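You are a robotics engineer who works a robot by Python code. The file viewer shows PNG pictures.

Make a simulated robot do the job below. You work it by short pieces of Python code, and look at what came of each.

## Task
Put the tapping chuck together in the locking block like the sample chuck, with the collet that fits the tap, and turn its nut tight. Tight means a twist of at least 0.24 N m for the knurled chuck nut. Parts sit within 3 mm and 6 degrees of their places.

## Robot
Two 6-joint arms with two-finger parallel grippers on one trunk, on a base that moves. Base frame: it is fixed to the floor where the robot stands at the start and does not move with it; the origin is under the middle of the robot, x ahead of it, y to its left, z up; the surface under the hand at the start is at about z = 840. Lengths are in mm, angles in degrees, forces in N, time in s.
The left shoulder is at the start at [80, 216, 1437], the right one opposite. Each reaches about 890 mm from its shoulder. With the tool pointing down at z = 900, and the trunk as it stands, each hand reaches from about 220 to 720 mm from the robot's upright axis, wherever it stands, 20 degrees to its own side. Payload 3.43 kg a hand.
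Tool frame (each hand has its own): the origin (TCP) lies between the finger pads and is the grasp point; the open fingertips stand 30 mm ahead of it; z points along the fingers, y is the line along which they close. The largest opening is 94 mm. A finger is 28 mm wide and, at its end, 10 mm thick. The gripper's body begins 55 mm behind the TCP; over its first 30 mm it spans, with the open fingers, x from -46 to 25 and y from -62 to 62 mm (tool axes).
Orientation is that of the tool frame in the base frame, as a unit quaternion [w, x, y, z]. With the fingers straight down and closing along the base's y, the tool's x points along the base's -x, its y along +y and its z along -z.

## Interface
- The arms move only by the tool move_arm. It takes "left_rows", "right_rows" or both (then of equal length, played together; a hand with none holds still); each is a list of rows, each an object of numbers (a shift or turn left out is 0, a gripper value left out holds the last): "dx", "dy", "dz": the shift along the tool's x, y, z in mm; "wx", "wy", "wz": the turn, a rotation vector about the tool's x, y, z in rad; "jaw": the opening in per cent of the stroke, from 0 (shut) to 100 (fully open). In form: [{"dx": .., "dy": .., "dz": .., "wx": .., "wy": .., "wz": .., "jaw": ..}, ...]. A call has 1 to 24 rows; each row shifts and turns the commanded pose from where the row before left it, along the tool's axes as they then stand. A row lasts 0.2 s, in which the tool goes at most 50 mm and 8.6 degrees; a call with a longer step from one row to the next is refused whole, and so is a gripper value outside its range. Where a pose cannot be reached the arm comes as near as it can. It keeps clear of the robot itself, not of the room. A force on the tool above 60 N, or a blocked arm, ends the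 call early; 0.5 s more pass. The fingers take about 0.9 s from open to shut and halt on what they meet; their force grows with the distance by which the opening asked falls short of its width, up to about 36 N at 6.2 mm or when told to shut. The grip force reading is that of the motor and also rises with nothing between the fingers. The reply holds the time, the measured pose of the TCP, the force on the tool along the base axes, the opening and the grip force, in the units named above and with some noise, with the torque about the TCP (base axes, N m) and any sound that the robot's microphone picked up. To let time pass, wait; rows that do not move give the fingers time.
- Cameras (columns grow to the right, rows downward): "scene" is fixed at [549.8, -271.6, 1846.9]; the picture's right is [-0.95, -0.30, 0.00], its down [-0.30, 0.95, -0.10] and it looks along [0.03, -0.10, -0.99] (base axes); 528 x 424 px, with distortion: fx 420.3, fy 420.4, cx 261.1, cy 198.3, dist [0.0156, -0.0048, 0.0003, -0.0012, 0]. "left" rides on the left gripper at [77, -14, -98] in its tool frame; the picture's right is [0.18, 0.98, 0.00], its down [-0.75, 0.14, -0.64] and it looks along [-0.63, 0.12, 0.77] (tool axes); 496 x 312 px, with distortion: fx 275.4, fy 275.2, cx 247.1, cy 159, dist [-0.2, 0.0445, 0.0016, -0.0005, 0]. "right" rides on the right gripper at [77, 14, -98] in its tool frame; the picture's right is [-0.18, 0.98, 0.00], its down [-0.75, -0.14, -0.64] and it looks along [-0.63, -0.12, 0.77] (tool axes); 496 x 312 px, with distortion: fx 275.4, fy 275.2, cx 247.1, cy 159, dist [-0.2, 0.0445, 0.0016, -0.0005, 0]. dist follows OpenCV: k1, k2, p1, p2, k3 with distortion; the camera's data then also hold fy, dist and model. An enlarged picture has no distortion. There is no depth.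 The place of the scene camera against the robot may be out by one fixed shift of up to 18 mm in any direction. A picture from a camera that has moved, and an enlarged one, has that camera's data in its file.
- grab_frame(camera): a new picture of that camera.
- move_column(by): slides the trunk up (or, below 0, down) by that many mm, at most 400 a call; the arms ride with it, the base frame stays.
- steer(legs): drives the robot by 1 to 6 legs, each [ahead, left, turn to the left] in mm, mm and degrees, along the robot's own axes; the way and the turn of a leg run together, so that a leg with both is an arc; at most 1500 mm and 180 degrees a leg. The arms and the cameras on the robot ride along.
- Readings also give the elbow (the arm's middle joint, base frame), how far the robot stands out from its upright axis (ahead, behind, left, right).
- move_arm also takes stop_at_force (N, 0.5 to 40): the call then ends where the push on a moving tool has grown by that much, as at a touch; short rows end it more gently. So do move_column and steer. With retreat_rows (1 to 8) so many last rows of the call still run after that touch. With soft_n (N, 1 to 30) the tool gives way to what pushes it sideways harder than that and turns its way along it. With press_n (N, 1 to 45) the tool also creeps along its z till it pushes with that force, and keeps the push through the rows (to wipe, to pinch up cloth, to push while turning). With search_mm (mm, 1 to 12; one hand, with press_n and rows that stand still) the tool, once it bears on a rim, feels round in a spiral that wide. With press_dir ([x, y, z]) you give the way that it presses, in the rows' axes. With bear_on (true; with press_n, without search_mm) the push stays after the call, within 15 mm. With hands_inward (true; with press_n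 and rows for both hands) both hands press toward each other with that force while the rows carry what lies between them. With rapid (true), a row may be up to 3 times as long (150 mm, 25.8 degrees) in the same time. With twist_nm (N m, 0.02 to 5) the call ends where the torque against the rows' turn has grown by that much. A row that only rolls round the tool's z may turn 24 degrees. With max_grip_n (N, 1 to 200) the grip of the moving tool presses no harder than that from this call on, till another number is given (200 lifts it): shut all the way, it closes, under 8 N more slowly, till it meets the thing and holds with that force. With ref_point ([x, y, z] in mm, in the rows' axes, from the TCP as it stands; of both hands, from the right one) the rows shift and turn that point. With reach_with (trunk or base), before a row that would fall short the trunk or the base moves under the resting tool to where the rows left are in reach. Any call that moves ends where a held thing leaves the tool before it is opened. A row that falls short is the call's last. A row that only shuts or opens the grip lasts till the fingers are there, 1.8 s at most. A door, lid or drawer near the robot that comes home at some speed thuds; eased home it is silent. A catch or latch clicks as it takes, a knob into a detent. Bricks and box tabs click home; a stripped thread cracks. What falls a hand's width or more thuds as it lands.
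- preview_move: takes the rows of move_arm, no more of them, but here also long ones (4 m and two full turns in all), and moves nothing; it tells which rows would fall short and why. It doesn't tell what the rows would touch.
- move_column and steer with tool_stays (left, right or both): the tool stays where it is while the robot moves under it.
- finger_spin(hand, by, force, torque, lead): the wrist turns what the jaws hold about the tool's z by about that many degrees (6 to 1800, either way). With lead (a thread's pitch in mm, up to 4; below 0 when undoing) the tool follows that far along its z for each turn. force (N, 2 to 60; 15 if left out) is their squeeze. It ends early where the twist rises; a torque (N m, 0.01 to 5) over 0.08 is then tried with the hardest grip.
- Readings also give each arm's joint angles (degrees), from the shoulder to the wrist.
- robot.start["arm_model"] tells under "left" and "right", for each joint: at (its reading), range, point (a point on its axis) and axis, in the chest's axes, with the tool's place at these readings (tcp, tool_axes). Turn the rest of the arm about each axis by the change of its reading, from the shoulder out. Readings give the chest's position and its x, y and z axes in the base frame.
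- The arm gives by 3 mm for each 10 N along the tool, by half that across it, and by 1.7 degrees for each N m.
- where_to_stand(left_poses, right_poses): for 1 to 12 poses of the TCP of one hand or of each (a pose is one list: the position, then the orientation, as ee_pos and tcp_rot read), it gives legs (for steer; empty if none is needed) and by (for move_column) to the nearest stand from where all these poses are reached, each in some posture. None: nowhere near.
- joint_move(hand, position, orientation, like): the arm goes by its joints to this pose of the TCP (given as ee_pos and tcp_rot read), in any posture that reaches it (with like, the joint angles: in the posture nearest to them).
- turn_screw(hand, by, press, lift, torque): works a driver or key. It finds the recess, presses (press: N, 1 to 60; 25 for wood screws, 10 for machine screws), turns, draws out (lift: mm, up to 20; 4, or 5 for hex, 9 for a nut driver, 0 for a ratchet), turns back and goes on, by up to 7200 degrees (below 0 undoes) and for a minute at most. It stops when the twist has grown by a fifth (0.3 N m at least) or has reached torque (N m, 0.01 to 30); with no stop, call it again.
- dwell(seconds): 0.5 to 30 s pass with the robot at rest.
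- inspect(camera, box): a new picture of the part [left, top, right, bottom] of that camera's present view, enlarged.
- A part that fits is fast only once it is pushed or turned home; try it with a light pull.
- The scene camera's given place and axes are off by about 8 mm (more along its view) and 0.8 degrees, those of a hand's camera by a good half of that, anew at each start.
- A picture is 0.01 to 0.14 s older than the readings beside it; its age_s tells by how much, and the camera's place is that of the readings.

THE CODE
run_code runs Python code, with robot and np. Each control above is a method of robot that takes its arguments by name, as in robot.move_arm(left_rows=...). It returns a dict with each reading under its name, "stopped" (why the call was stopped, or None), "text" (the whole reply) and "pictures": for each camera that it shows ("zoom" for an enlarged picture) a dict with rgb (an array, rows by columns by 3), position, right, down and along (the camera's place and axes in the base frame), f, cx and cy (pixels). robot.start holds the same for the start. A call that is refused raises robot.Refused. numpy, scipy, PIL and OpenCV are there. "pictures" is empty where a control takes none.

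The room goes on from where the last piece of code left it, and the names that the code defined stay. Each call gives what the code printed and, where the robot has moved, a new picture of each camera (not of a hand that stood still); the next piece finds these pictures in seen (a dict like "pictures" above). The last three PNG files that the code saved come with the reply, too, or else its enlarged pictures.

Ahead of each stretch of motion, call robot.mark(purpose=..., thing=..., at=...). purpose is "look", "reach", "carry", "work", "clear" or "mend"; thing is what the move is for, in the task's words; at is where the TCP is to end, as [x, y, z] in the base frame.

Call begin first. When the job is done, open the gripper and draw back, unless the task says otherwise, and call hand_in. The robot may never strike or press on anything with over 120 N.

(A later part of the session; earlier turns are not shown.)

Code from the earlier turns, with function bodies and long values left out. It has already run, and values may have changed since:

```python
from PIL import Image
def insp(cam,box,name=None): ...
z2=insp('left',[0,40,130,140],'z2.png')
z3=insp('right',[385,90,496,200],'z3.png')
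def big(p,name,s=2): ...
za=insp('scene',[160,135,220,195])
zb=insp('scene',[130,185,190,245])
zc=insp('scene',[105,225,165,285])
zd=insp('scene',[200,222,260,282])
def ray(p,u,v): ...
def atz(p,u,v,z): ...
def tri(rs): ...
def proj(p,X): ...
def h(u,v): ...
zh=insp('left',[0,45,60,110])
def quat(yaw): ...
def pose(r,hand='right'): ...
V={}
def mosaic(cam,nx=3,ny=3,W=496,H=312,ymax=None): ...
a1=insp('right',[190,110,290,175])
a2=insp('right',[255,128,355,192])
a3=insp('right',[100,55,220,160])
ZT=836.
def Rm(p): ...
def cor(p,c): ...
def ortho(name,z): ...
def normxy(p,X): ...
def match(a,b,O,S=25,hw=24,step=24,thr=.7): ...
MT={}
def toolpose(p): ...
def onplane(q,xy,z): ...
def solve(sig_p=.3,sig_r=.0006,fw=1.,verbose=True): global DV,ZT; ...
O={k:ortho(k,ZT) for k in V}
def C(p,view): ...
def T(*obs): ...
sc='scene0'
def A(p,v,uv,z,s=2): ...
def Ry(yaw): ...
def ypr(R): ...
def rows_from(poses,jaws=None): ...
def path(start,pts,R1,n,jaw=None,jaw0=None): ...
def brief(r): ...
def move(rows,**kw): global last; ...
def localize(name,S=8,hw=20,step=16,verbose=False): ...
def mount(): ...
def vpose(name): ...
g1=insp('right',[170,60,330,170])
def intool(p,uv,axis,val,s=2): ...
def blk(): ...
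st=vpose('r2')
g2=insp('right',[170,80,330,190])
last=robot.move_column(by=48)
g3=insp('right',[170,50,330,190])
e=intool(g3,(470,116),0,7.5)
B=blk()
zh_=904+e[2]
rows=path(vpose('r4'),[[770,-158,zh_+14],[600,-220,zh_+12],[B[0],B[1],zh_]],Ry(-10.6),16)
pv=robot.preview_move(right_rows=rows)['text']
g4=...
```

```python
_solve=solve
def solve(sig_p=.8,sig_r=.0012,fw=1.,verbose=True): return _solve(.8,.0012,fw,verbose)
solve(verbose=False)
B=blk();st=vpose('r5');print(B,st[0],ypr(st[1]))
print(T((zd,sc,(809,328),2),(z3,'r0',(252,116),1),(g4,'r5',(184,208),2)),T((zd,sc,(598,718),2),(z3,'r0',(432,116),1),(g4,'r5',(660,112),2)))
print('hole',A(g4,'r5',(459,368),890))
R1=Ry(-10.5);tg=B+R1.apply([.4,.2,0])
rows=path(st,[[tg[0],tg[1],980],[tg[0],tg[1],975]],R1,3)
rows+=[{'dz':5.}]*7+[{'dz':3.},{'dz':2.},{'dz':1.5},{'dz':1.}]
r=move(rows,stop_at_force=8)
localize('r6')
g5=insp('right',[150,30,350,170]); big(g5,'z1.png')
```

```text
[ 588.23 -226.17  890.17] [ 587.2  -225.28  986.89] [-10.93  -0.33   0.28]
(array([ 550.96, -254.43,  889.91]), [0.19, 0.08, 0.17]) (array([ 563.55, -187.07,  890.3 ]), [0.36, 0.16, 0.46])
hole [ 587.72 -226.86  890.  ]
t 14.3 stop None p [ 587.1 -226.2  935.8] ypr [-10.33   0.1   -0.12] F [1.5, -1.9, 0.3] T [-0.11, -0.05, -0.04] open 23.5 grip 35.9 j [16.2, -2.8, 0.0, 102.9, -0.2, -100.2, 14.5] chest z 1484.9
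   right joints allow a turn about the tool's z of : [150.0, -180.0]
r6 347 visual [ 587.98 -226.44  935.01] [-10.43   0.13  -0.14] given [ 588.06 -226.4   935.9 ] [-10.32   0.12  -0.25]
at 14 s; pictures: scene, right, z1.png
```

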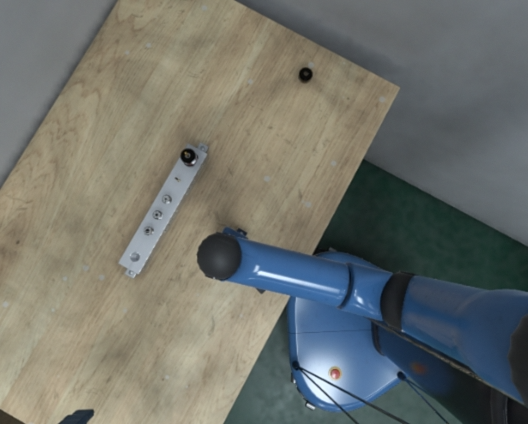

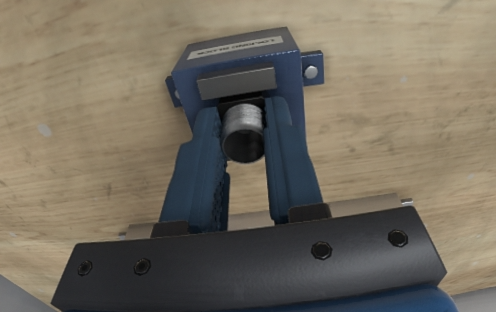

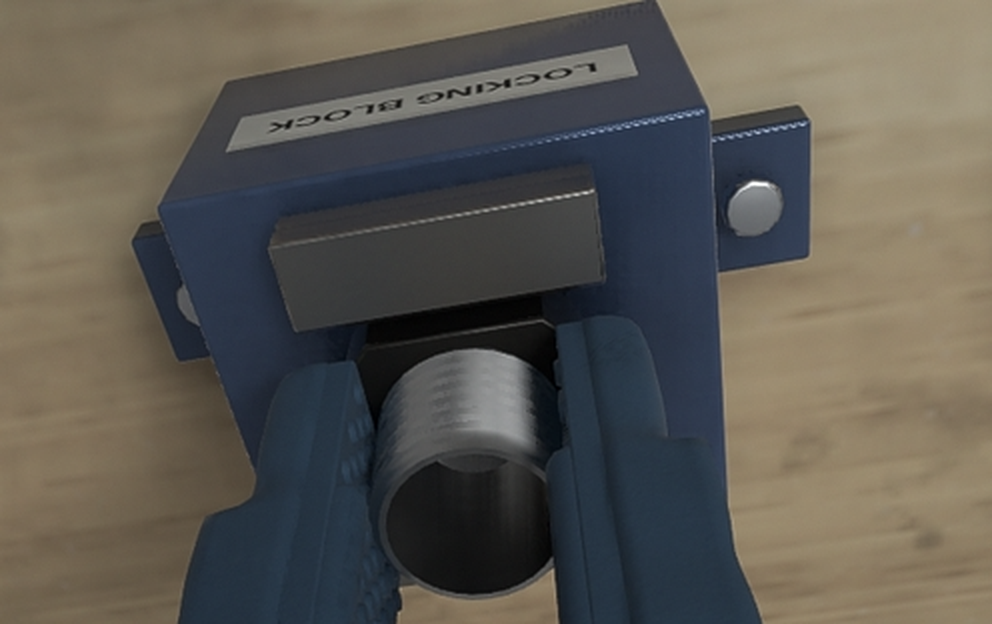

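```python
robot.mark(purpose='work',thing='chuck body',at=[588,-226.4,934.5])
r=move([{'dz':1.2},{'dz':1.2},{},{}],stop_at_force=10)
localize('r7')
print('c2',T((zb,sc,(479,420),2),(z2,'l0',(301,238),1),(a2,'r1',(496,408),2)))
c2=T((zb,sc,(479,420),2),(z2,'l0',(301,238),1),(a2,'r1',(496,408),2))[0]
def slitprofile(p,v,cen,pts):
    P0=A(p,v,pts[0],cen[2]);u=P0-cen;u/=np.linalg.norm(u);n=np.cross(u,[0,0,1])
    for uv in pts:
        o,d=ray(C(p,v),*h(*uv));X=o+d*((cen-o)@n)/(d@n);print(round((X-cen)@u,2),round(X[2],2),end=' | ')
    print()
slitprofile(a2,'r1',c2,[(440,368),(418,335),(411,310),(404,216)])
slitprofile(a2,'r1',c2,[(581,386),(589,348)])
c1=T((zb,sc,(609,196),2),(z2,'l0',(217,213),1),(a2,'r1',(113,297),2))[0]
slitprofile(zh,'l0',c1,[(748,574),(780,556),(826,514)])
slitprofile(zh,'l0',c1,[(685,546),(707,521),(775,483)])
s1=insp('scene',[176,143,202,169]); big(s1,'z1.png')
s2=insp('scene',[146,203,170,227]); big(s2,'z2.png')
```

```text
t 15.3 stop None p [ 587.1 -226.2  935.7] ypr [-10.33  -0.01  -0.11] F [0.1, -2.8, 6.7] T [-0.01, 0.07, 0.0] open 23.5 grip 36.1 j [16.3, -2.7, 0.0, 102.8, -0.1, -100.2, 14.4] chest z 1483.6
   left_mean force : [-0.2, -0.32, 0.27]
   right_mean force : [-0.3, -3.85, 6.09]
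   right joints allow a turn about the tool's z of : [150.0, -180.0]
r7 345 visual [ 587.92 -226.48  935.15] [-10.42   0.13  -0.04] given [ 588.08 -226.41  935.86] [-10.32   0.13  -0.15]
c2 (array([ 766.18, -254.43,  908.41]), [0.31, 0.24, 0.16])
7.9 908.41 | 10.23 905.33 | 10.43 901.81 | 7.94 885.22 | 
8.07 908.41 | 9.81 903.57 | 
10.09 908.73 | 11.8 902.16 | 9.42 884.64 | 
6.61 908.73 | 8.21 902.14 | 6.67 883.26 |
at 15 s; pictures: scene, z1.png, z2.png
```

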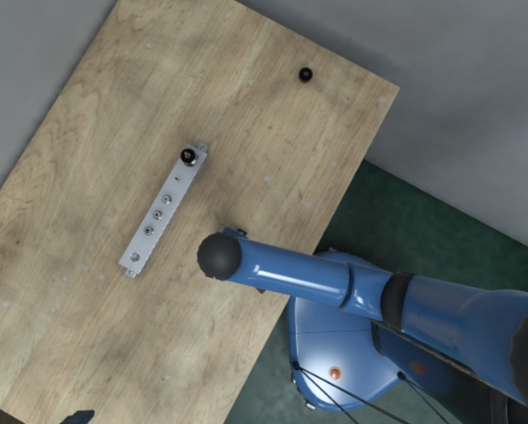

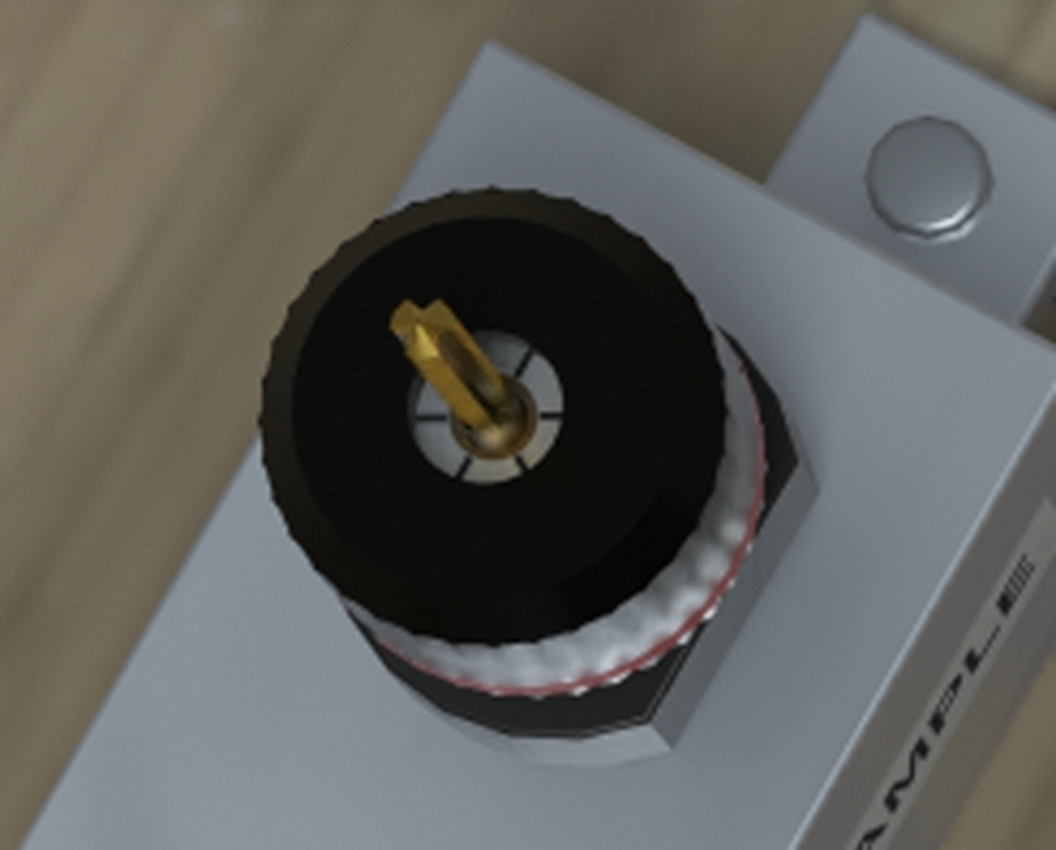

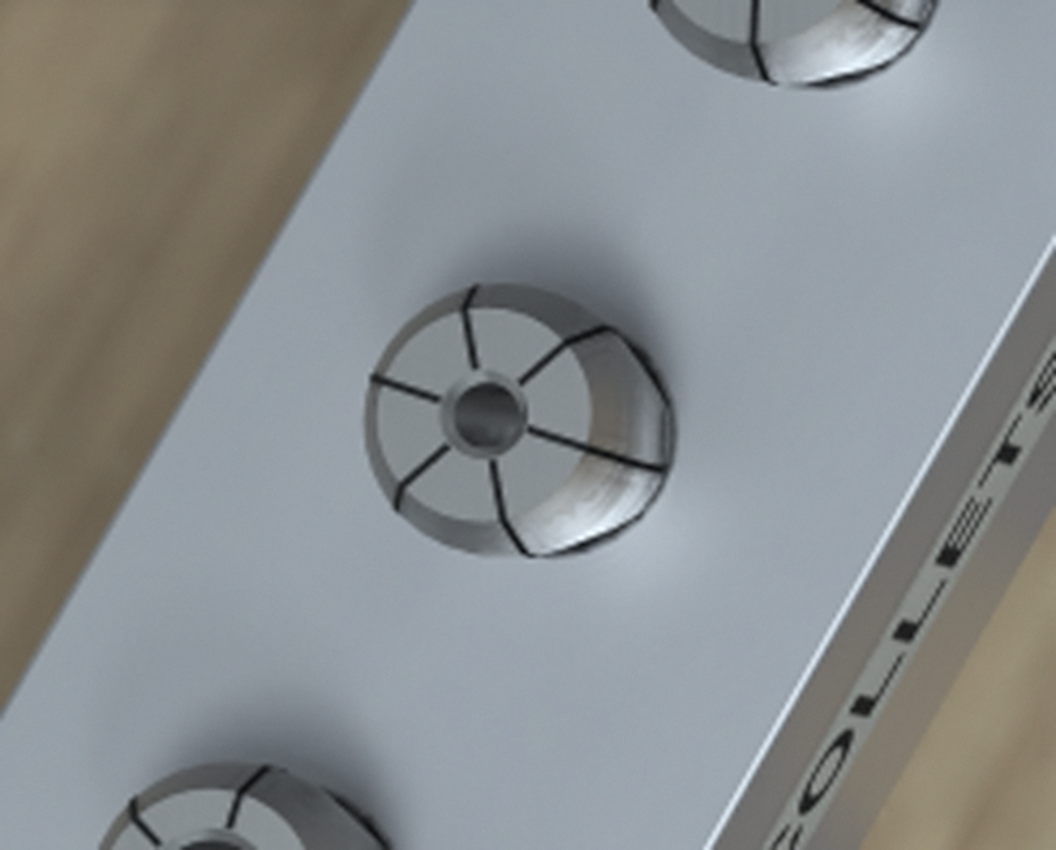

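```python
robot.mark(purpose='clear',thing='chuck body',at=[588,-226.4,937])
r=move([{'jaw':31/94*100}])
robot.mark(purpose='reach',thing='collet that fits the tap',at=[766.2,-254.4,927.5])
st=vpose('r7');st=(st[0]+[0,0.5,-2.2],st[1])
rows=path(st,[[588,-226,985],[588,-226,985],[760,-253.5,985],[c2[0],c2[1],947]],Ry(-10.6),12)
r=move(rows)
localize('r8')
g6=insp('right',[170,60,330,170]); big(g6,'z1.png')
s3=insp('scene',[212,234,246,268]); big(s3,'z2.png')
```

```text
t 17.0 stop None p [ 587.2 -226.6  935.9] ypr [-10.33   0.12   0.1 ] F [-0.4, 0.6, -0.1] T [-0.01, 0.01, 0.03] open 31.0 grip 0.1 j [16.4, -2.7, 0.0, 102.9, 0.0, -100.3, 14.3] chest z 1485.8
   left_mean force : [-0.01, -0.35, -0.21]
   right_mean force : [-0.13, -0.05, -0.86]
   right joints allow a turn about the tool's z of : [150.0, -180.0]
t 19.9 stop None p [ 766.2 -253.4  946.6] ypr [-10.33   0.11  -0.01] F [-0.9, -0.6, 0.5] T [-0.02, 0.01, -0.02] open 31.0 grip 0.0 j [20.9, 27.0, 0.0, 64.7, 0.0, -91.9, 9.8] chest z 1485.8
   right joints allow a turn about the tool's z of : [160.0, -180.0]
r8 213 visual [ 765.08 -254.54  945.74] [-10.4    0.27  -0.05] given [ 766.05 -254.3   945.86] [-10.39   0.2   -0.1 ]
at 20 s; pictures: scene, right, z1.png, z2.png
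```

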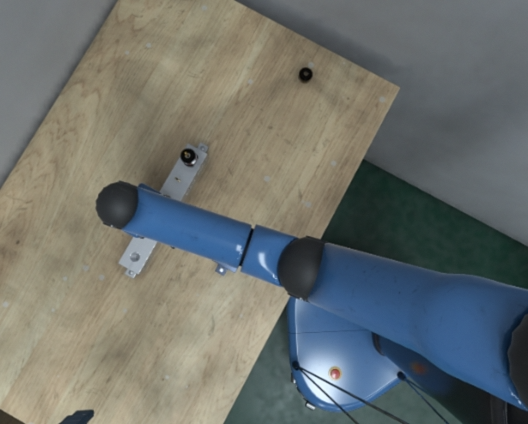

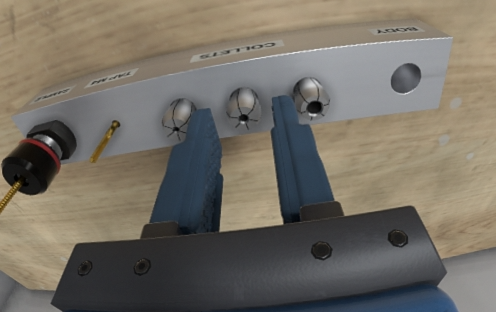

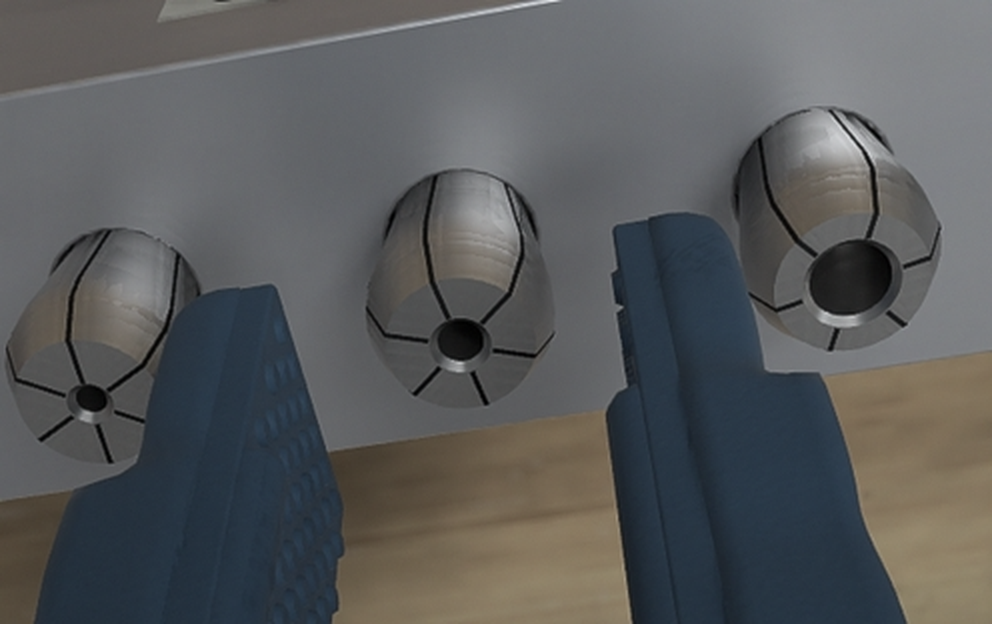

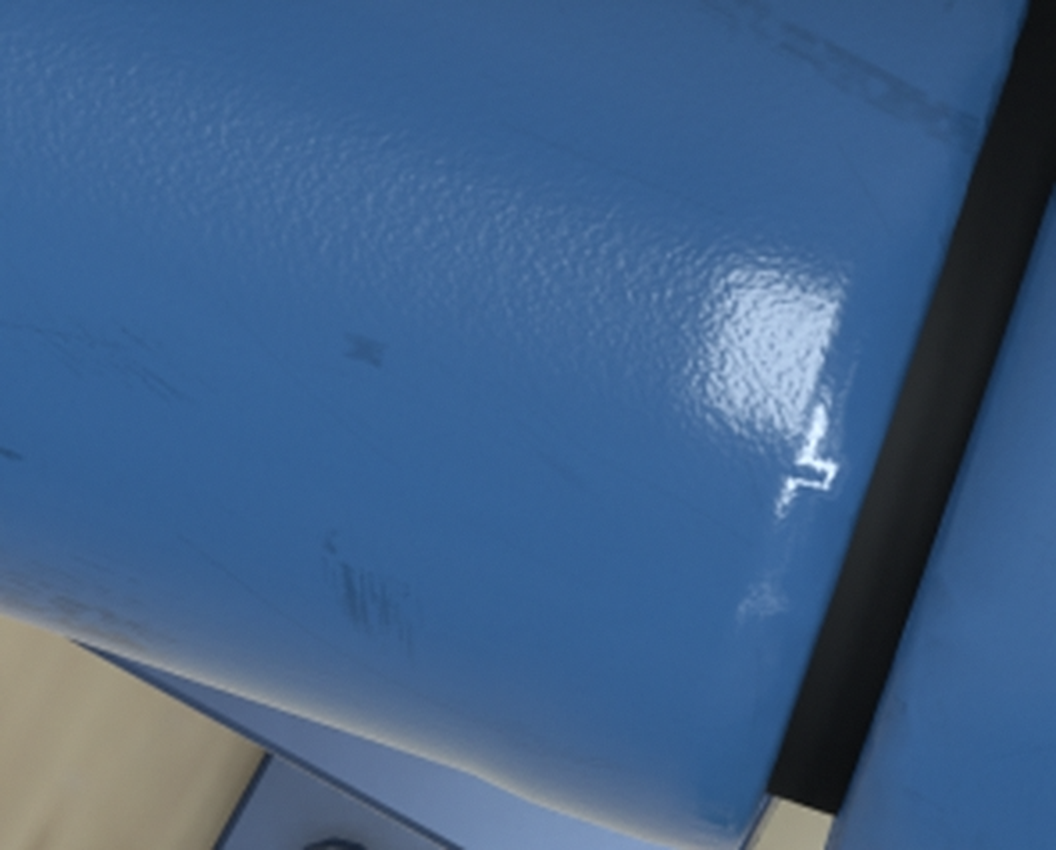

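```python
c2,e=T((zb,sc,(479,420),2),(z2,'l0',(301,238),1),(a2,'r1',(496,408),2),(g6,'r8',(461,345),2));print(c2,e,A(g6,'r8',(461,345),c2[2]))
g7=insp('right',[0,105,135,225]); big(g7,'z1.png')
g8=insp('right',[70,110,140,170]); big(g8,'z2.png')
slitprofile(g6,'r8',A(g6,'r8',(461,345),c2[2]),[(512,294),(521,258),(521,236),(506,185)])
slitprofile(g6,'r8',A(g6,'r8',(461,345),c2[2]),[(435,287),(426,248),(425,226),(436,174)])
```

```text
[ 766.06 -254.69  908.45] [0.23, 0.72, 0.34, 1.15] [ 765.23 -255.52  908.45]
7.83 908.45 | 9.39 903.19 | 9.58 898.7 | 7.69 883.73 | 
7.18 908.45 | 9.77 904.89 | 10.26 901.04 | 7.93 884.32 |
at 20 s; pictures: z1.png, z2.png
```

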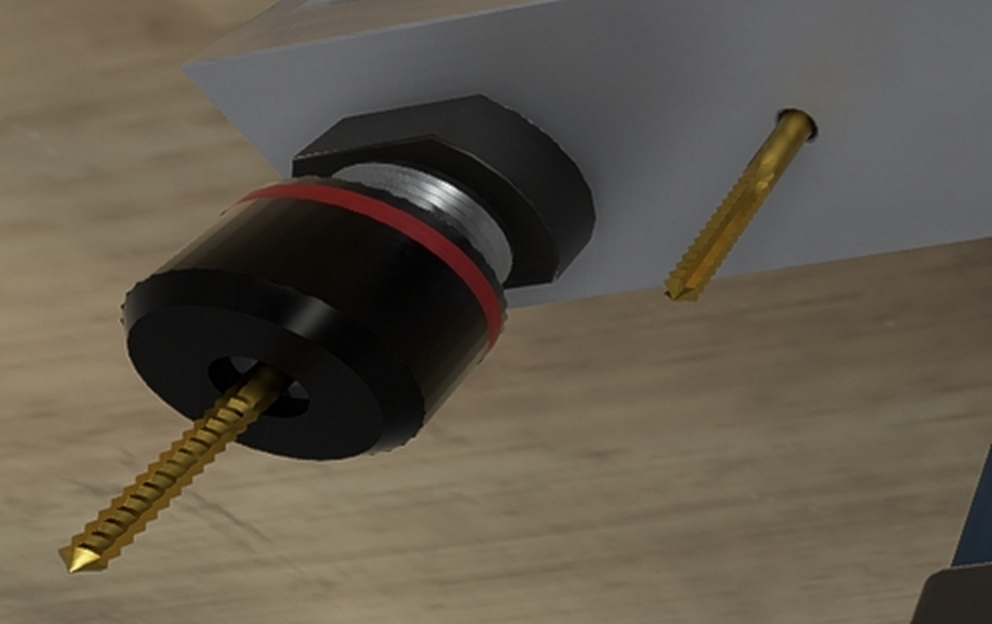

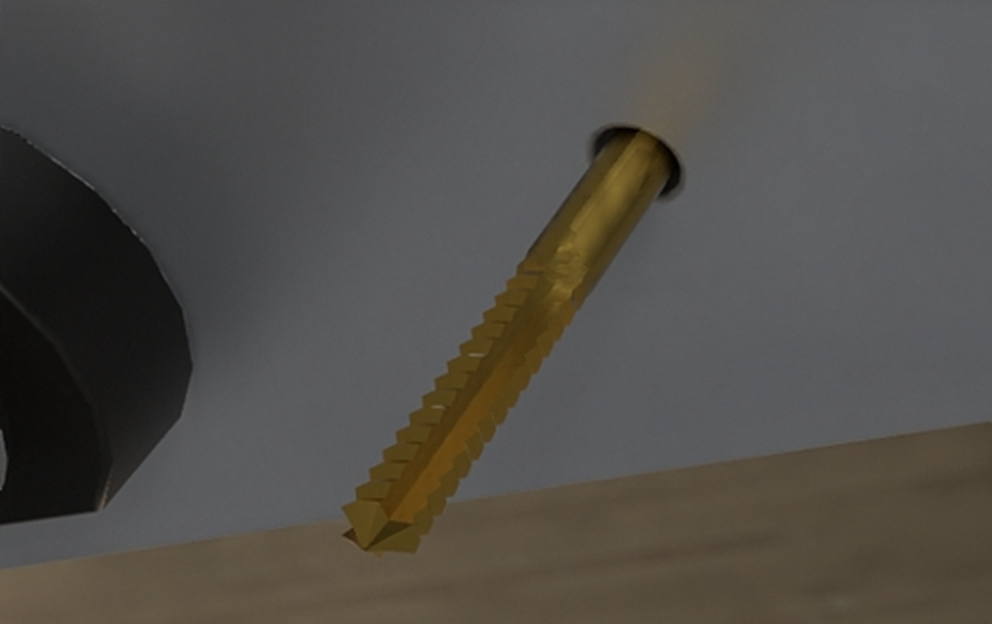

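```python
print([p['position'].tolist() for p in [V['r8'][0],V['r8'][5],g6,g7,g8]])
for it in range(2):
    for k in V: O[k]=ortho(k,ZT)
    for a,b in list(MT): MT[a,b]=match(a,b,O,S=4,hw=22,step=20,thr=.78)
    for k in list(MT):
        if len(MT[k])<3: del MT[k]
    solve(verbose=(it==1))
c2,e=T((zb,sc,(479,420),2),(z2,'l0',(301,238),1),(a2,'r1',(496,408),2),(g6,'r8',(461,345),2));print(c2,e,A(g6,'r8',(461,345),c2[2]))
print('rack corner',T((za,sc,(770,266),2),(a3,'r1',(298,128),2),(g7,'r8',(183,66),2)))
print('tap base',T((za,sc,(370,646),2),(zh,'l0',(466,428),2),(a1,'r1',(243,169),2),(g8,'r8',(637,162),2)))
print('tap tip',T((zh,'l0',(281,530),2),(a1,'r1',(201,450),2),(g8,'r8',(365,549),2)))
print('sample tip',T((s1,sc,(419,331),2),(g7,'r8',(70,572),2)))
print('sample nut',T((s1,sc,(487,407),2),(g7,'r8',(258,386),2)))
im=np.dstack([O['r8'][0],O['scene0'][0],O['scene0'][0]])*1000+128
Image.fromarray(im.astype(np.uint8)[200:1000,300:]).save('z1.png')
```

```text
[[693.0, -226.5, 1044.5], [693.0, -226.5, 1044.5], [693.0, -226.5, 1044.5], [693.0, -226.5, 1044.5], [693.0, -226.5, 1044.5]]
r [ 0.17 -4.35  1.5 ] [-0.07  0.45  0.18]
l [-6.19  1.39 -3.72] [ 0.14 -0.21 -0.58]
s [ 9.93 12.66 14.81] [ 0.2   0.51 -0.27]
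sd r [0.21 0.35 0.86] [0.02 0.07 0.07] z 838.5222772254061 0.903223210150662 fing [13.67 47.29 29.97]
('r0', 'scene0') 312 0.3; ('r1', 'scene0') 454 0.3; ('l0', 'scene0') 560 0.25; ('l1', 'scene0') 420 0.28; ('r0', 'r1') 28 0.47; ('l0', 'l1') 296 0.36; ('l0', 'r1') 206 0.35; ('r2', 'scene0') 314 0.24; ('r3', 'scene0') 252 0.26; ('r4', 'scene0') 354 0.24; ('r5', 'scene0') 604 0.35; ('r6', 'scene0') 414 0.31; ('r7', 'scene0') 412 0.31; ('r8', 'scene0') 230 0.24; fing 8 0.98; prior 22 0.87; dv 66 0.77; 
r0 [-0.48 -0.08  0.32] [ 0.1  -0.07 -0.03]
l0 [-0.42  0.25  0.1 ] [0.04 0.   0.01]
r1 [0.45 0.98 0.77] [-0.02  0.07 -0.02]
l1 [-0.02 -0.15 -0.36] [-0.03 -0.01 -0.03]
r2 [-0.78  0.87 -0.93] [-0.04 -0.1   0.11]
r3 [0.9  0.62 0.13] [-0.1   0.02 -0.09]
r4 [ 0.35 -0.62 -1.22] [ 0.01  0.01 -0.11]
r5 [ 0.39 -0.87  0.59] [ 0.03 -0.01 -0.  ]
r6 [ 0.26 -0.4   0.36] [-0.01  0.02  0.1 ]
r7 [ 0.17 -0.43  0.38] [-0.01  0.03  0.11]
r8 [-0.29 -0.26 -0.29] [ 0.04  0.06 -0.  ]
[ 765.81 -255.25  908.4 ] [0.25, 0.19, 0.16, 0.05] [ 765.82 -255.3   908.4 ]
rack corner (array([ 708.27, -421.82,  885.47]), [0.03, 0.16, 0.15])
tap base (array([ 749.08, -343.5 ,  886.09]), [0.07, 0.18, 0.13, 0.01])
tap tip (array([ 749.1 , -343.37,  927.3 ]), [0.12, 0.07, 0.15])
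sample tip (array([ 738.55, -396.8 ,  961.77]), [0.23, 0.23])
sample nut (array([ 738.6 , -397.48,  932.99]), [0.08, 0.08])
at 20 s; pictures: z1.png
```

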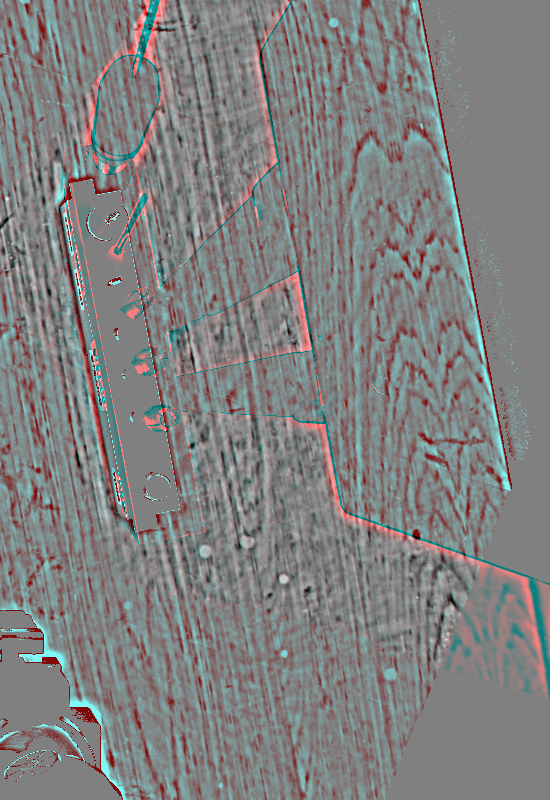

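```python
def localize(name,verbose=False):
    V[name]=mosaic('right',3,3)
    O[name]=ortho(name,ZT)
    MT[name,'scene0']=match(name,'scene0',O,S=5,hw=22,step=20,thr=.78)
    solve(verbose=False);solve(verbose=verbose)
    p,R=vpose(name);p2,R2=toolpose(V[name][0])
    print(name,len(MT[name,'scene0']),'visual',p,ypr(R),'given',p2,ypr(R2),'ZT',round(ZT,2),'blk',blk())
    return p,R
st=vpose('r8');print(st[0],ypr(st[1]))
rows=path(st,[[c2[0],c2[1],927.6]],Ry(-10.5),4)+[{'jaw':0}]
r=move(rows)
localize('r9')
g9=insp('right',[185,90,305,170]); big(g9,'z1.png')
```

```text
[ 765.56 -254.29  945.85] [-10.35   0.23  -0.05]
t 21.7 stop None p [ 765.9 -255.4  926.9] ypr [-10.78  -0.21   0.25] F [-0.7, 0.1, -0.9] T [0.0, -0.01, -0.02] open 18.3 grip 36.2 j [21.0, 27.3, 0.0, 60.8, 0.1, -87.9, 10.2] chest z 1485.8
   right joints allow a turn about the tool's z of : [160.0, -180.0]
r9 88 visual [ 766.5  -255.37  927.1 ] [-10.84  -0.14   0.17] given [ 766.39 -254.8   927.22] [-10.74  -0.12   0.17] ZT 838.4 blk [ 588.29 -226.76  890.42]
at 22 s; pictures: scene, right, z1.png
```

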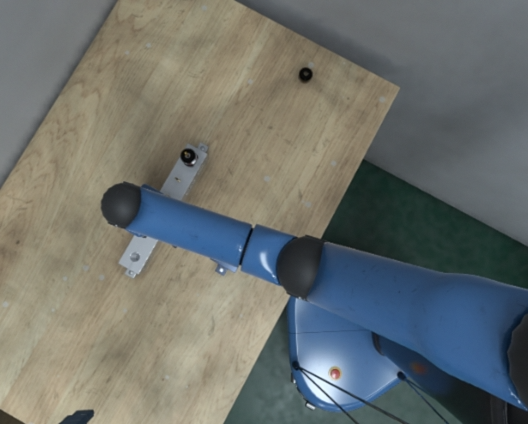

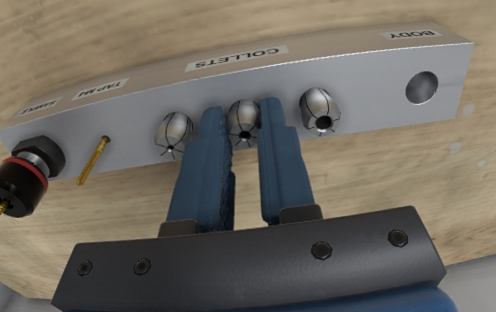

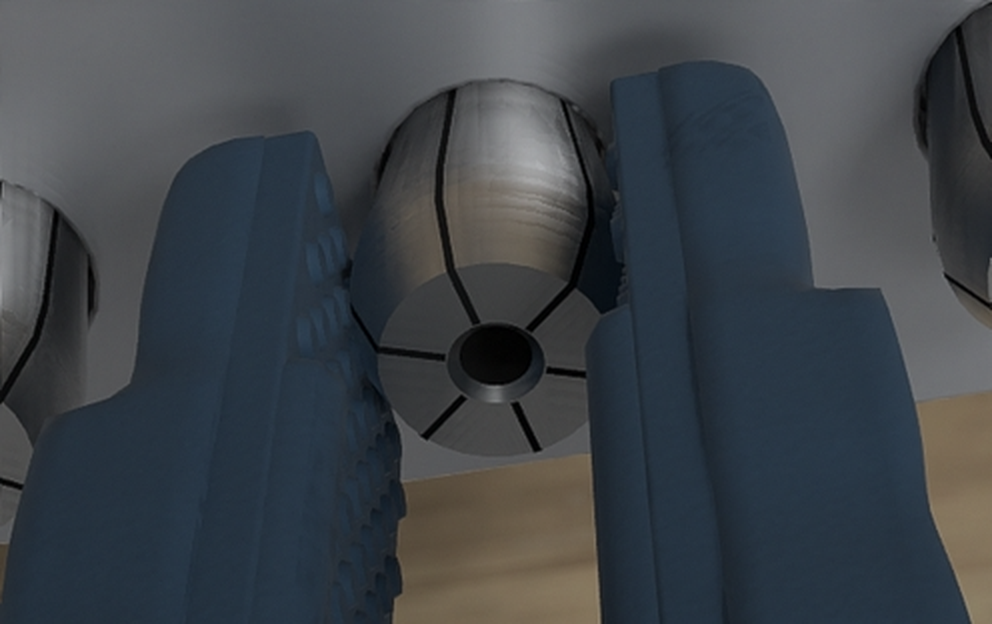

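```python
ct=intool(g9,(496,362),2,927.1-908.4);print('collet top in tool',ct)
B=blk();R1=Ry(-10.5);tg=B-R1.apply([ct[0],ct[1],0])
robot.mark(purpose='carry',thing='collet that fits the tap',at=[float(tg[0]),float(tg[1]),955])
st=vpose('r9');s=st[0]
rows=path(st,[[s[0],s[1],985],[s[0],s[1],1000],[tg[0]+5,tg[1],1003],[tg[0],tg[1],984]],R1,12)
r=move(rows)
localize('r10')
g10=insp('right',[185,50,305,170]); big(g10,'z1.png')
```

```text
collet top in tool [ 0.91 -0.08 18.7 ]
t 24.3 stop None p [ 588.7 -225.5  985.4] ypr [-10.44  -0.23   0.02] F [-0.2, -0.2, -0.4] T [-0.02, -0.05, -0.03] open 18.6 grip 36.0 j [16.4, -1.6, 0.0, 110.8, -0.1, -109.0, 14.4] chest z 1485.8
   right joints allow a turn about the tool's z of : [150.0, -180.0]
r10 291 visual [ 589.56 -226.27  985.56] [-10.43  -0.14  -0.02] given [ 589.46 -226.88  984.24] [-10.4   -0.1   -0.03] ZT 838.39 blk [ 588.26 -226.83  890.4 ]
at 24 s; pictures: scene, right, z1.png
```

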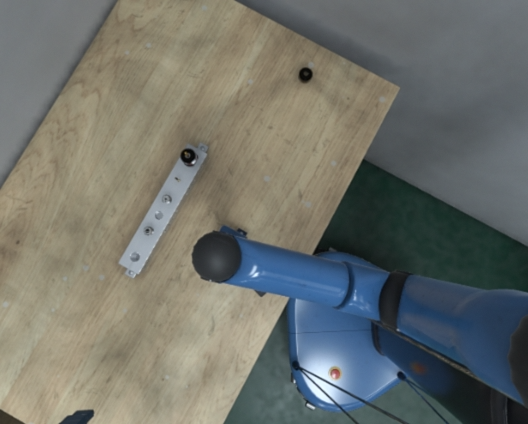

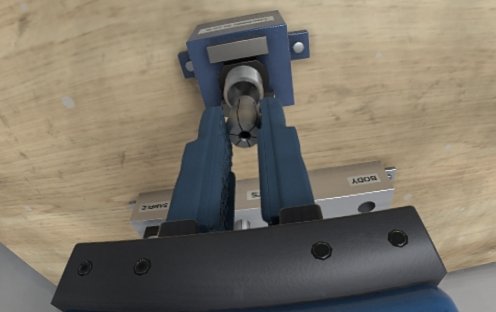

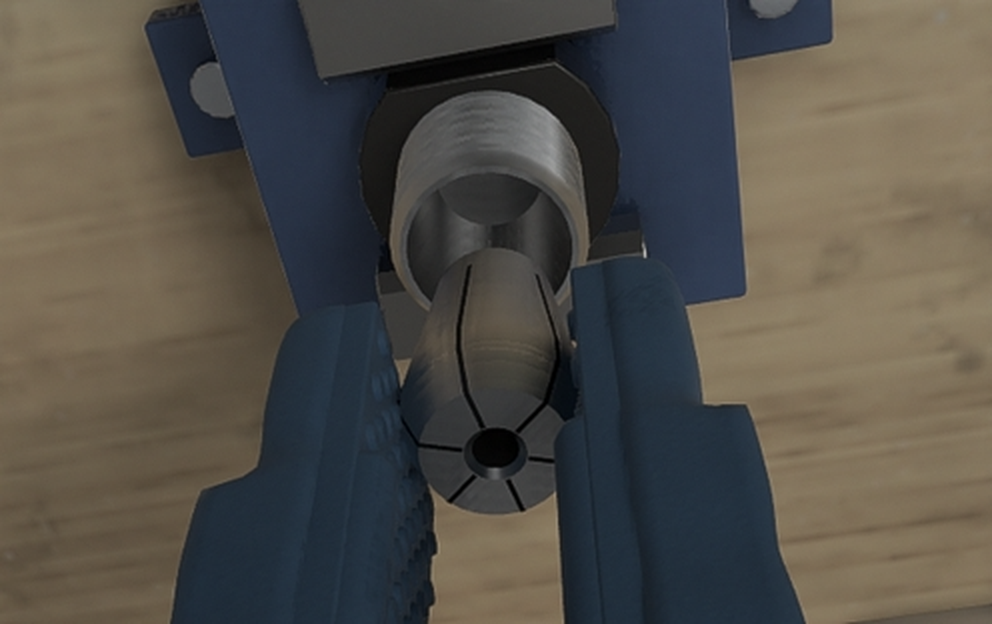

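```python
ct=intool(g10,(496,453),2,18.7);print('collet top in tool',ct,'bottom front',intool(g10,(497,247),0,ct[0]+7))
for z in [923,924,925,926]: print('rim',A(g10,'r10',(490,247),z))
B=blk();R1=Ry(-10.5);tg=B-R1.apply([ct[0],ct[1],0])
rows=path(vpose('r10'),[[tg[0],tg[1],979],[tg[0],tg[1],975]],R1,3)+[{'dz':5.}]*3+[{'dz':3.},{'dz':1.5}]
r=move(rows,stop_at_force=5)
localize('r11')
g11=insp('right',[185,70,305,170]); big(g11,'z1.png')
```

```text
collet top in tool [ 0.86 -0.05 18.7 ] bottom front [ 7.86  1.45 49.25]
rim [ 588.23 -226.68  923.  ]
rim [ 587.76 -226.49  924.  ]
rim [ 587.28 -226.31  925.  ]
rim [ 586.81 -226.12  926.  ]
t 26.3 stop None p [ 588.7 -226.2  956.6] ypr [-10.44  -0.23   0.02] F [0.3, -0.3, 2.6] T [0.0, 0.01, 0.0] open 18.6 grip 35.4 j [16.5, -2.4, 0.0, 106.2, 0.0, -103.7, 14.2] chest z 1484.7
   right joints allow a turn about the tool's z of : [150.0, -180.0]
r11 243 visual [ 589.32 -227.16  956.16] [-10.42  -0.1   -0.02] given [ 589.41 -228.68  956.2 ] [-10.39  -0.14  -0.09] ZT 838.58 blk [ 588.2  -226.98  890.58]
at 26 s; pictures: scene, right, z1.png
```

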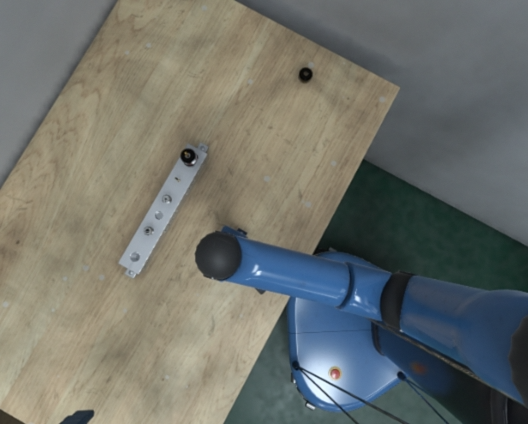

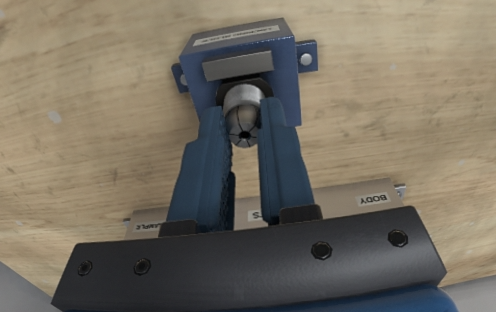

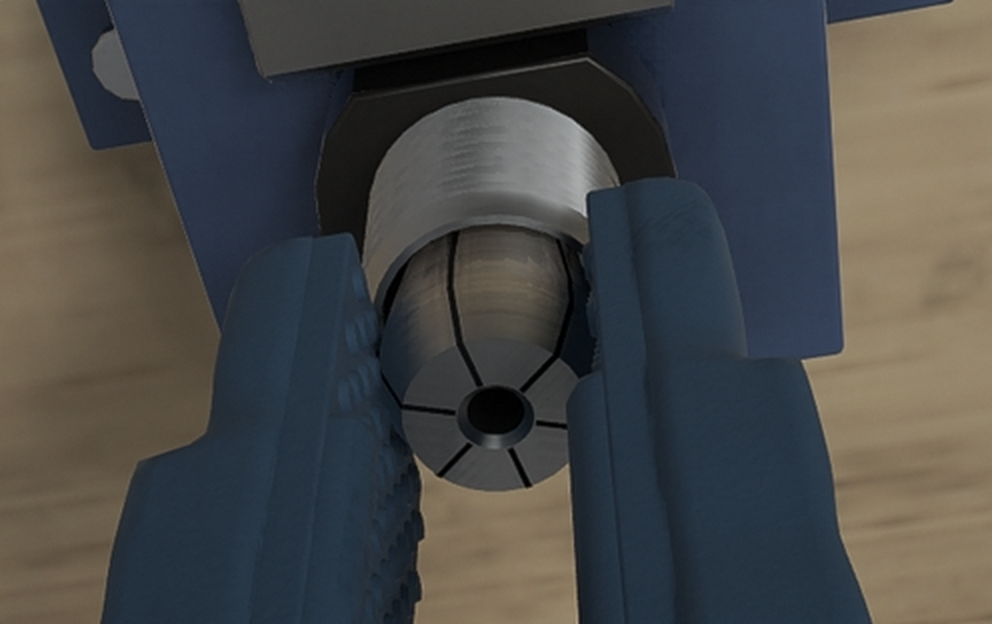

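```python
robot.mark(purpose='work',thing='collet that fits the tap',at=[589.2,-227,954])
r=move([{'dz':1.},{'dz':1.},{},{}],stop_at_force=7)
localize('r12')
g12=insp('right',[185,70,305,170]); big(g12,'z1.png')
```

```text
t 27.2 stop None p [ 588.7 -226.2  956.6] ypr [-10.44  -0.23   0.02] F [-1.4, -0.3, 8.8] T [0.03, 0.1, 0.01] open 18.6 grip 36.1 j [16.5, -2.3, 0.0, 106.1, 0.0, -103.7, 14.2] chest z 1484.6
   left_mean force : [0.46, 0.0, -0.33]
   right_mean force : [-1.21, -0.96, 8.31]
   right joints allow a turn about the tool's z of : [150.0, -180.0]
r12 245 visual [ 589.38 -227.18  956.15] [-10.42  -0.12  -0.03] given [ 589.41 -228.68  956.2 ] [-10.39  -0.14  -0.09] ZT 838.74 blk [ 588.14 -227.11  890.73]
at 27 s; pictures: scene, z1.png
```

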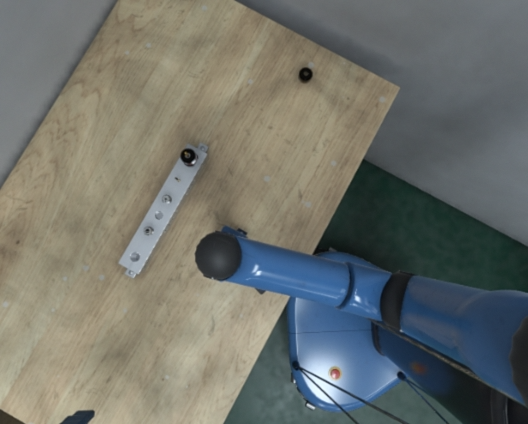

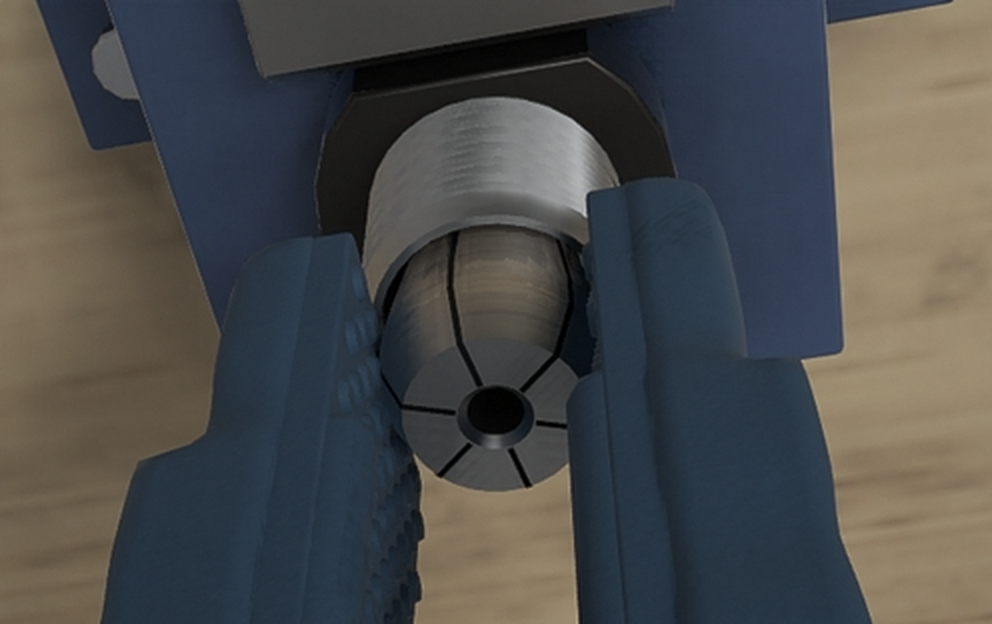

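```python
for k in [('r6','scene0'),('r11','scene0')]: MT.pop(k,None)
robot.mark(purpose='clear',thing='collet that fits the tap',at=[589.2,-227,957])
r=move([{'dz':-3.,'jaw':27/94*100},{'jaw':27/94*100}])
localize('r13')
g13=insp('right',[185,70,305,170]); big(g13,'z1.png')
```

```text
t 28.2 stop None p [ 588.  -226.5  955.9] ypr [-10.44  -0.01  -0.11] F [0.2, -0.3, -1.0] T [0.02, -0.04, -0.02] open 26.4 grip 0.0 j [16.5, -2.4, 0.0, 106.1, -0.1, -103.8, 14.2] chest z 1484.6
   right joints allow a turn about the tool's z of : [150.0, -180.0]
r13 240 visual [ 588.84 -227.22  955.39] [-10.42   0.09  -0.1 ] given [ 588.2  -226.66  955.07] [-10.31   0.05  -0.17] ZT 838.36 blk [ 588.17 -226.94  890.38]
at 28 s; pictures: scene, right, z1.png
```

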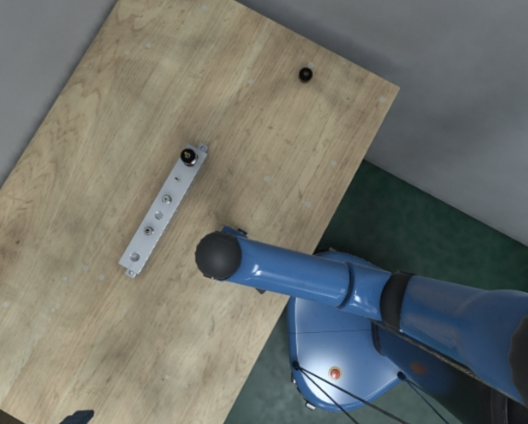

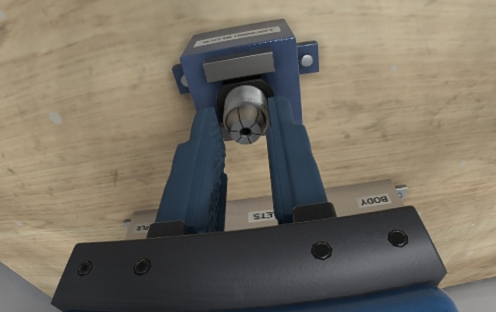

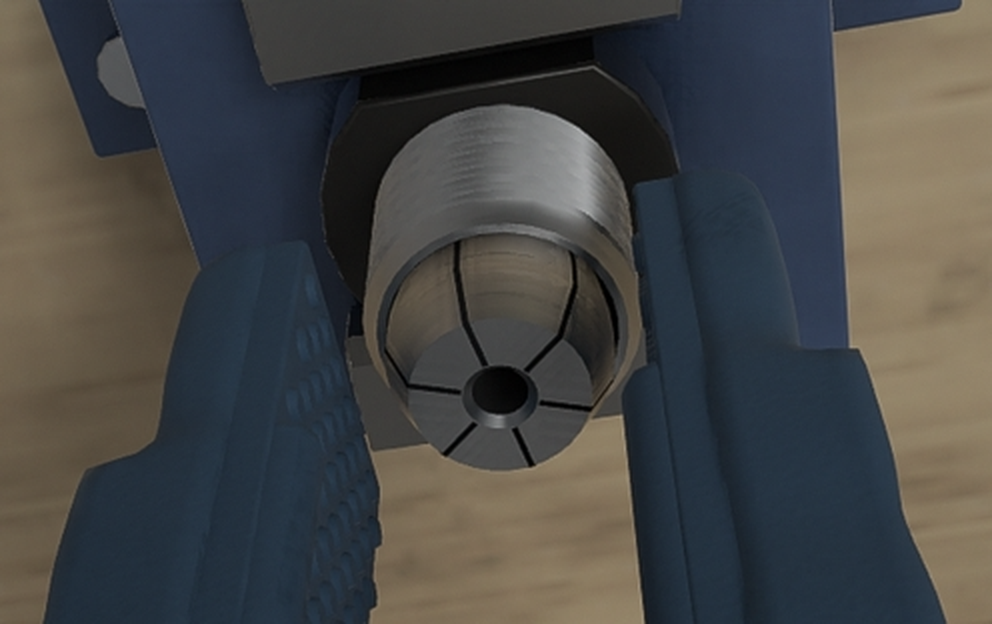

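```python
for z in [931,932,933,934]: print('collet top',A(g13,'r13',(500,396),z))
TAP=T((za,sc,(370,646),2),(zh,'l0',(466,428),2),(a1,'r1',(243,169),2),(g8,'r8',(637,162),2))[0];print(TAP)
robot.mark(purpose='reach',thing='tap',at=[float(TAP[0]),float(TAP[1]),933])
st=vpose('r13');s=st[0]
rows=path(st,[[s[0],s[1],988],[s[0]+10,s[1]-5,985],[TAP[0]-12,TAP[1]+5,985],[TAP[0],TAP[1],966]],Ry(-10.5),11)
for i,rw in enumerate(rows):
    if i>=4: rw['jaw']=16/94*100
r=move(rows)
localize('r14')
g14=insp('right',[185,60,305,160]); big(g14,'z1.png')
s4=insp('scene',[212,234,246,268]); big(s4,'z2.png')
```

```text
collet top [ 589.81 -227.49  931.  ]
collet top [ 589.17 -227.25  932.  ]
collet top [ 588.53 -227.    933.  ]
collet top [ 587.88 -226.76  934.  ]
[ 749.06 -343.47  885.92]
t 30.9 stop None p [ 749.4 -343.3  966.7] ypr [-10.33   0.1   -0.12] F [0.1, 0.1, -0.4] T [-0.03, -0.02, 0.01] open 15.6 grip 0.0 j [30.9, 25.3, 0.0, 71.0, -0.1, -96.4, -0.2] chest z 1484.8
   right joints allow a turn about the tool's z of : [170.0, -170.0]
r14 198 visual [ 749.69 -343.24  966.06] [-10.38   0.12  -0.1 ] given [ 750.36 -343.63  965.4 ] [-10.35   0.09  -0.06] ZT 838.34 blk [ 588.16 -226.97  890.37]
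at 31 s; pictures: scene, right, z1.png, z2.png
```

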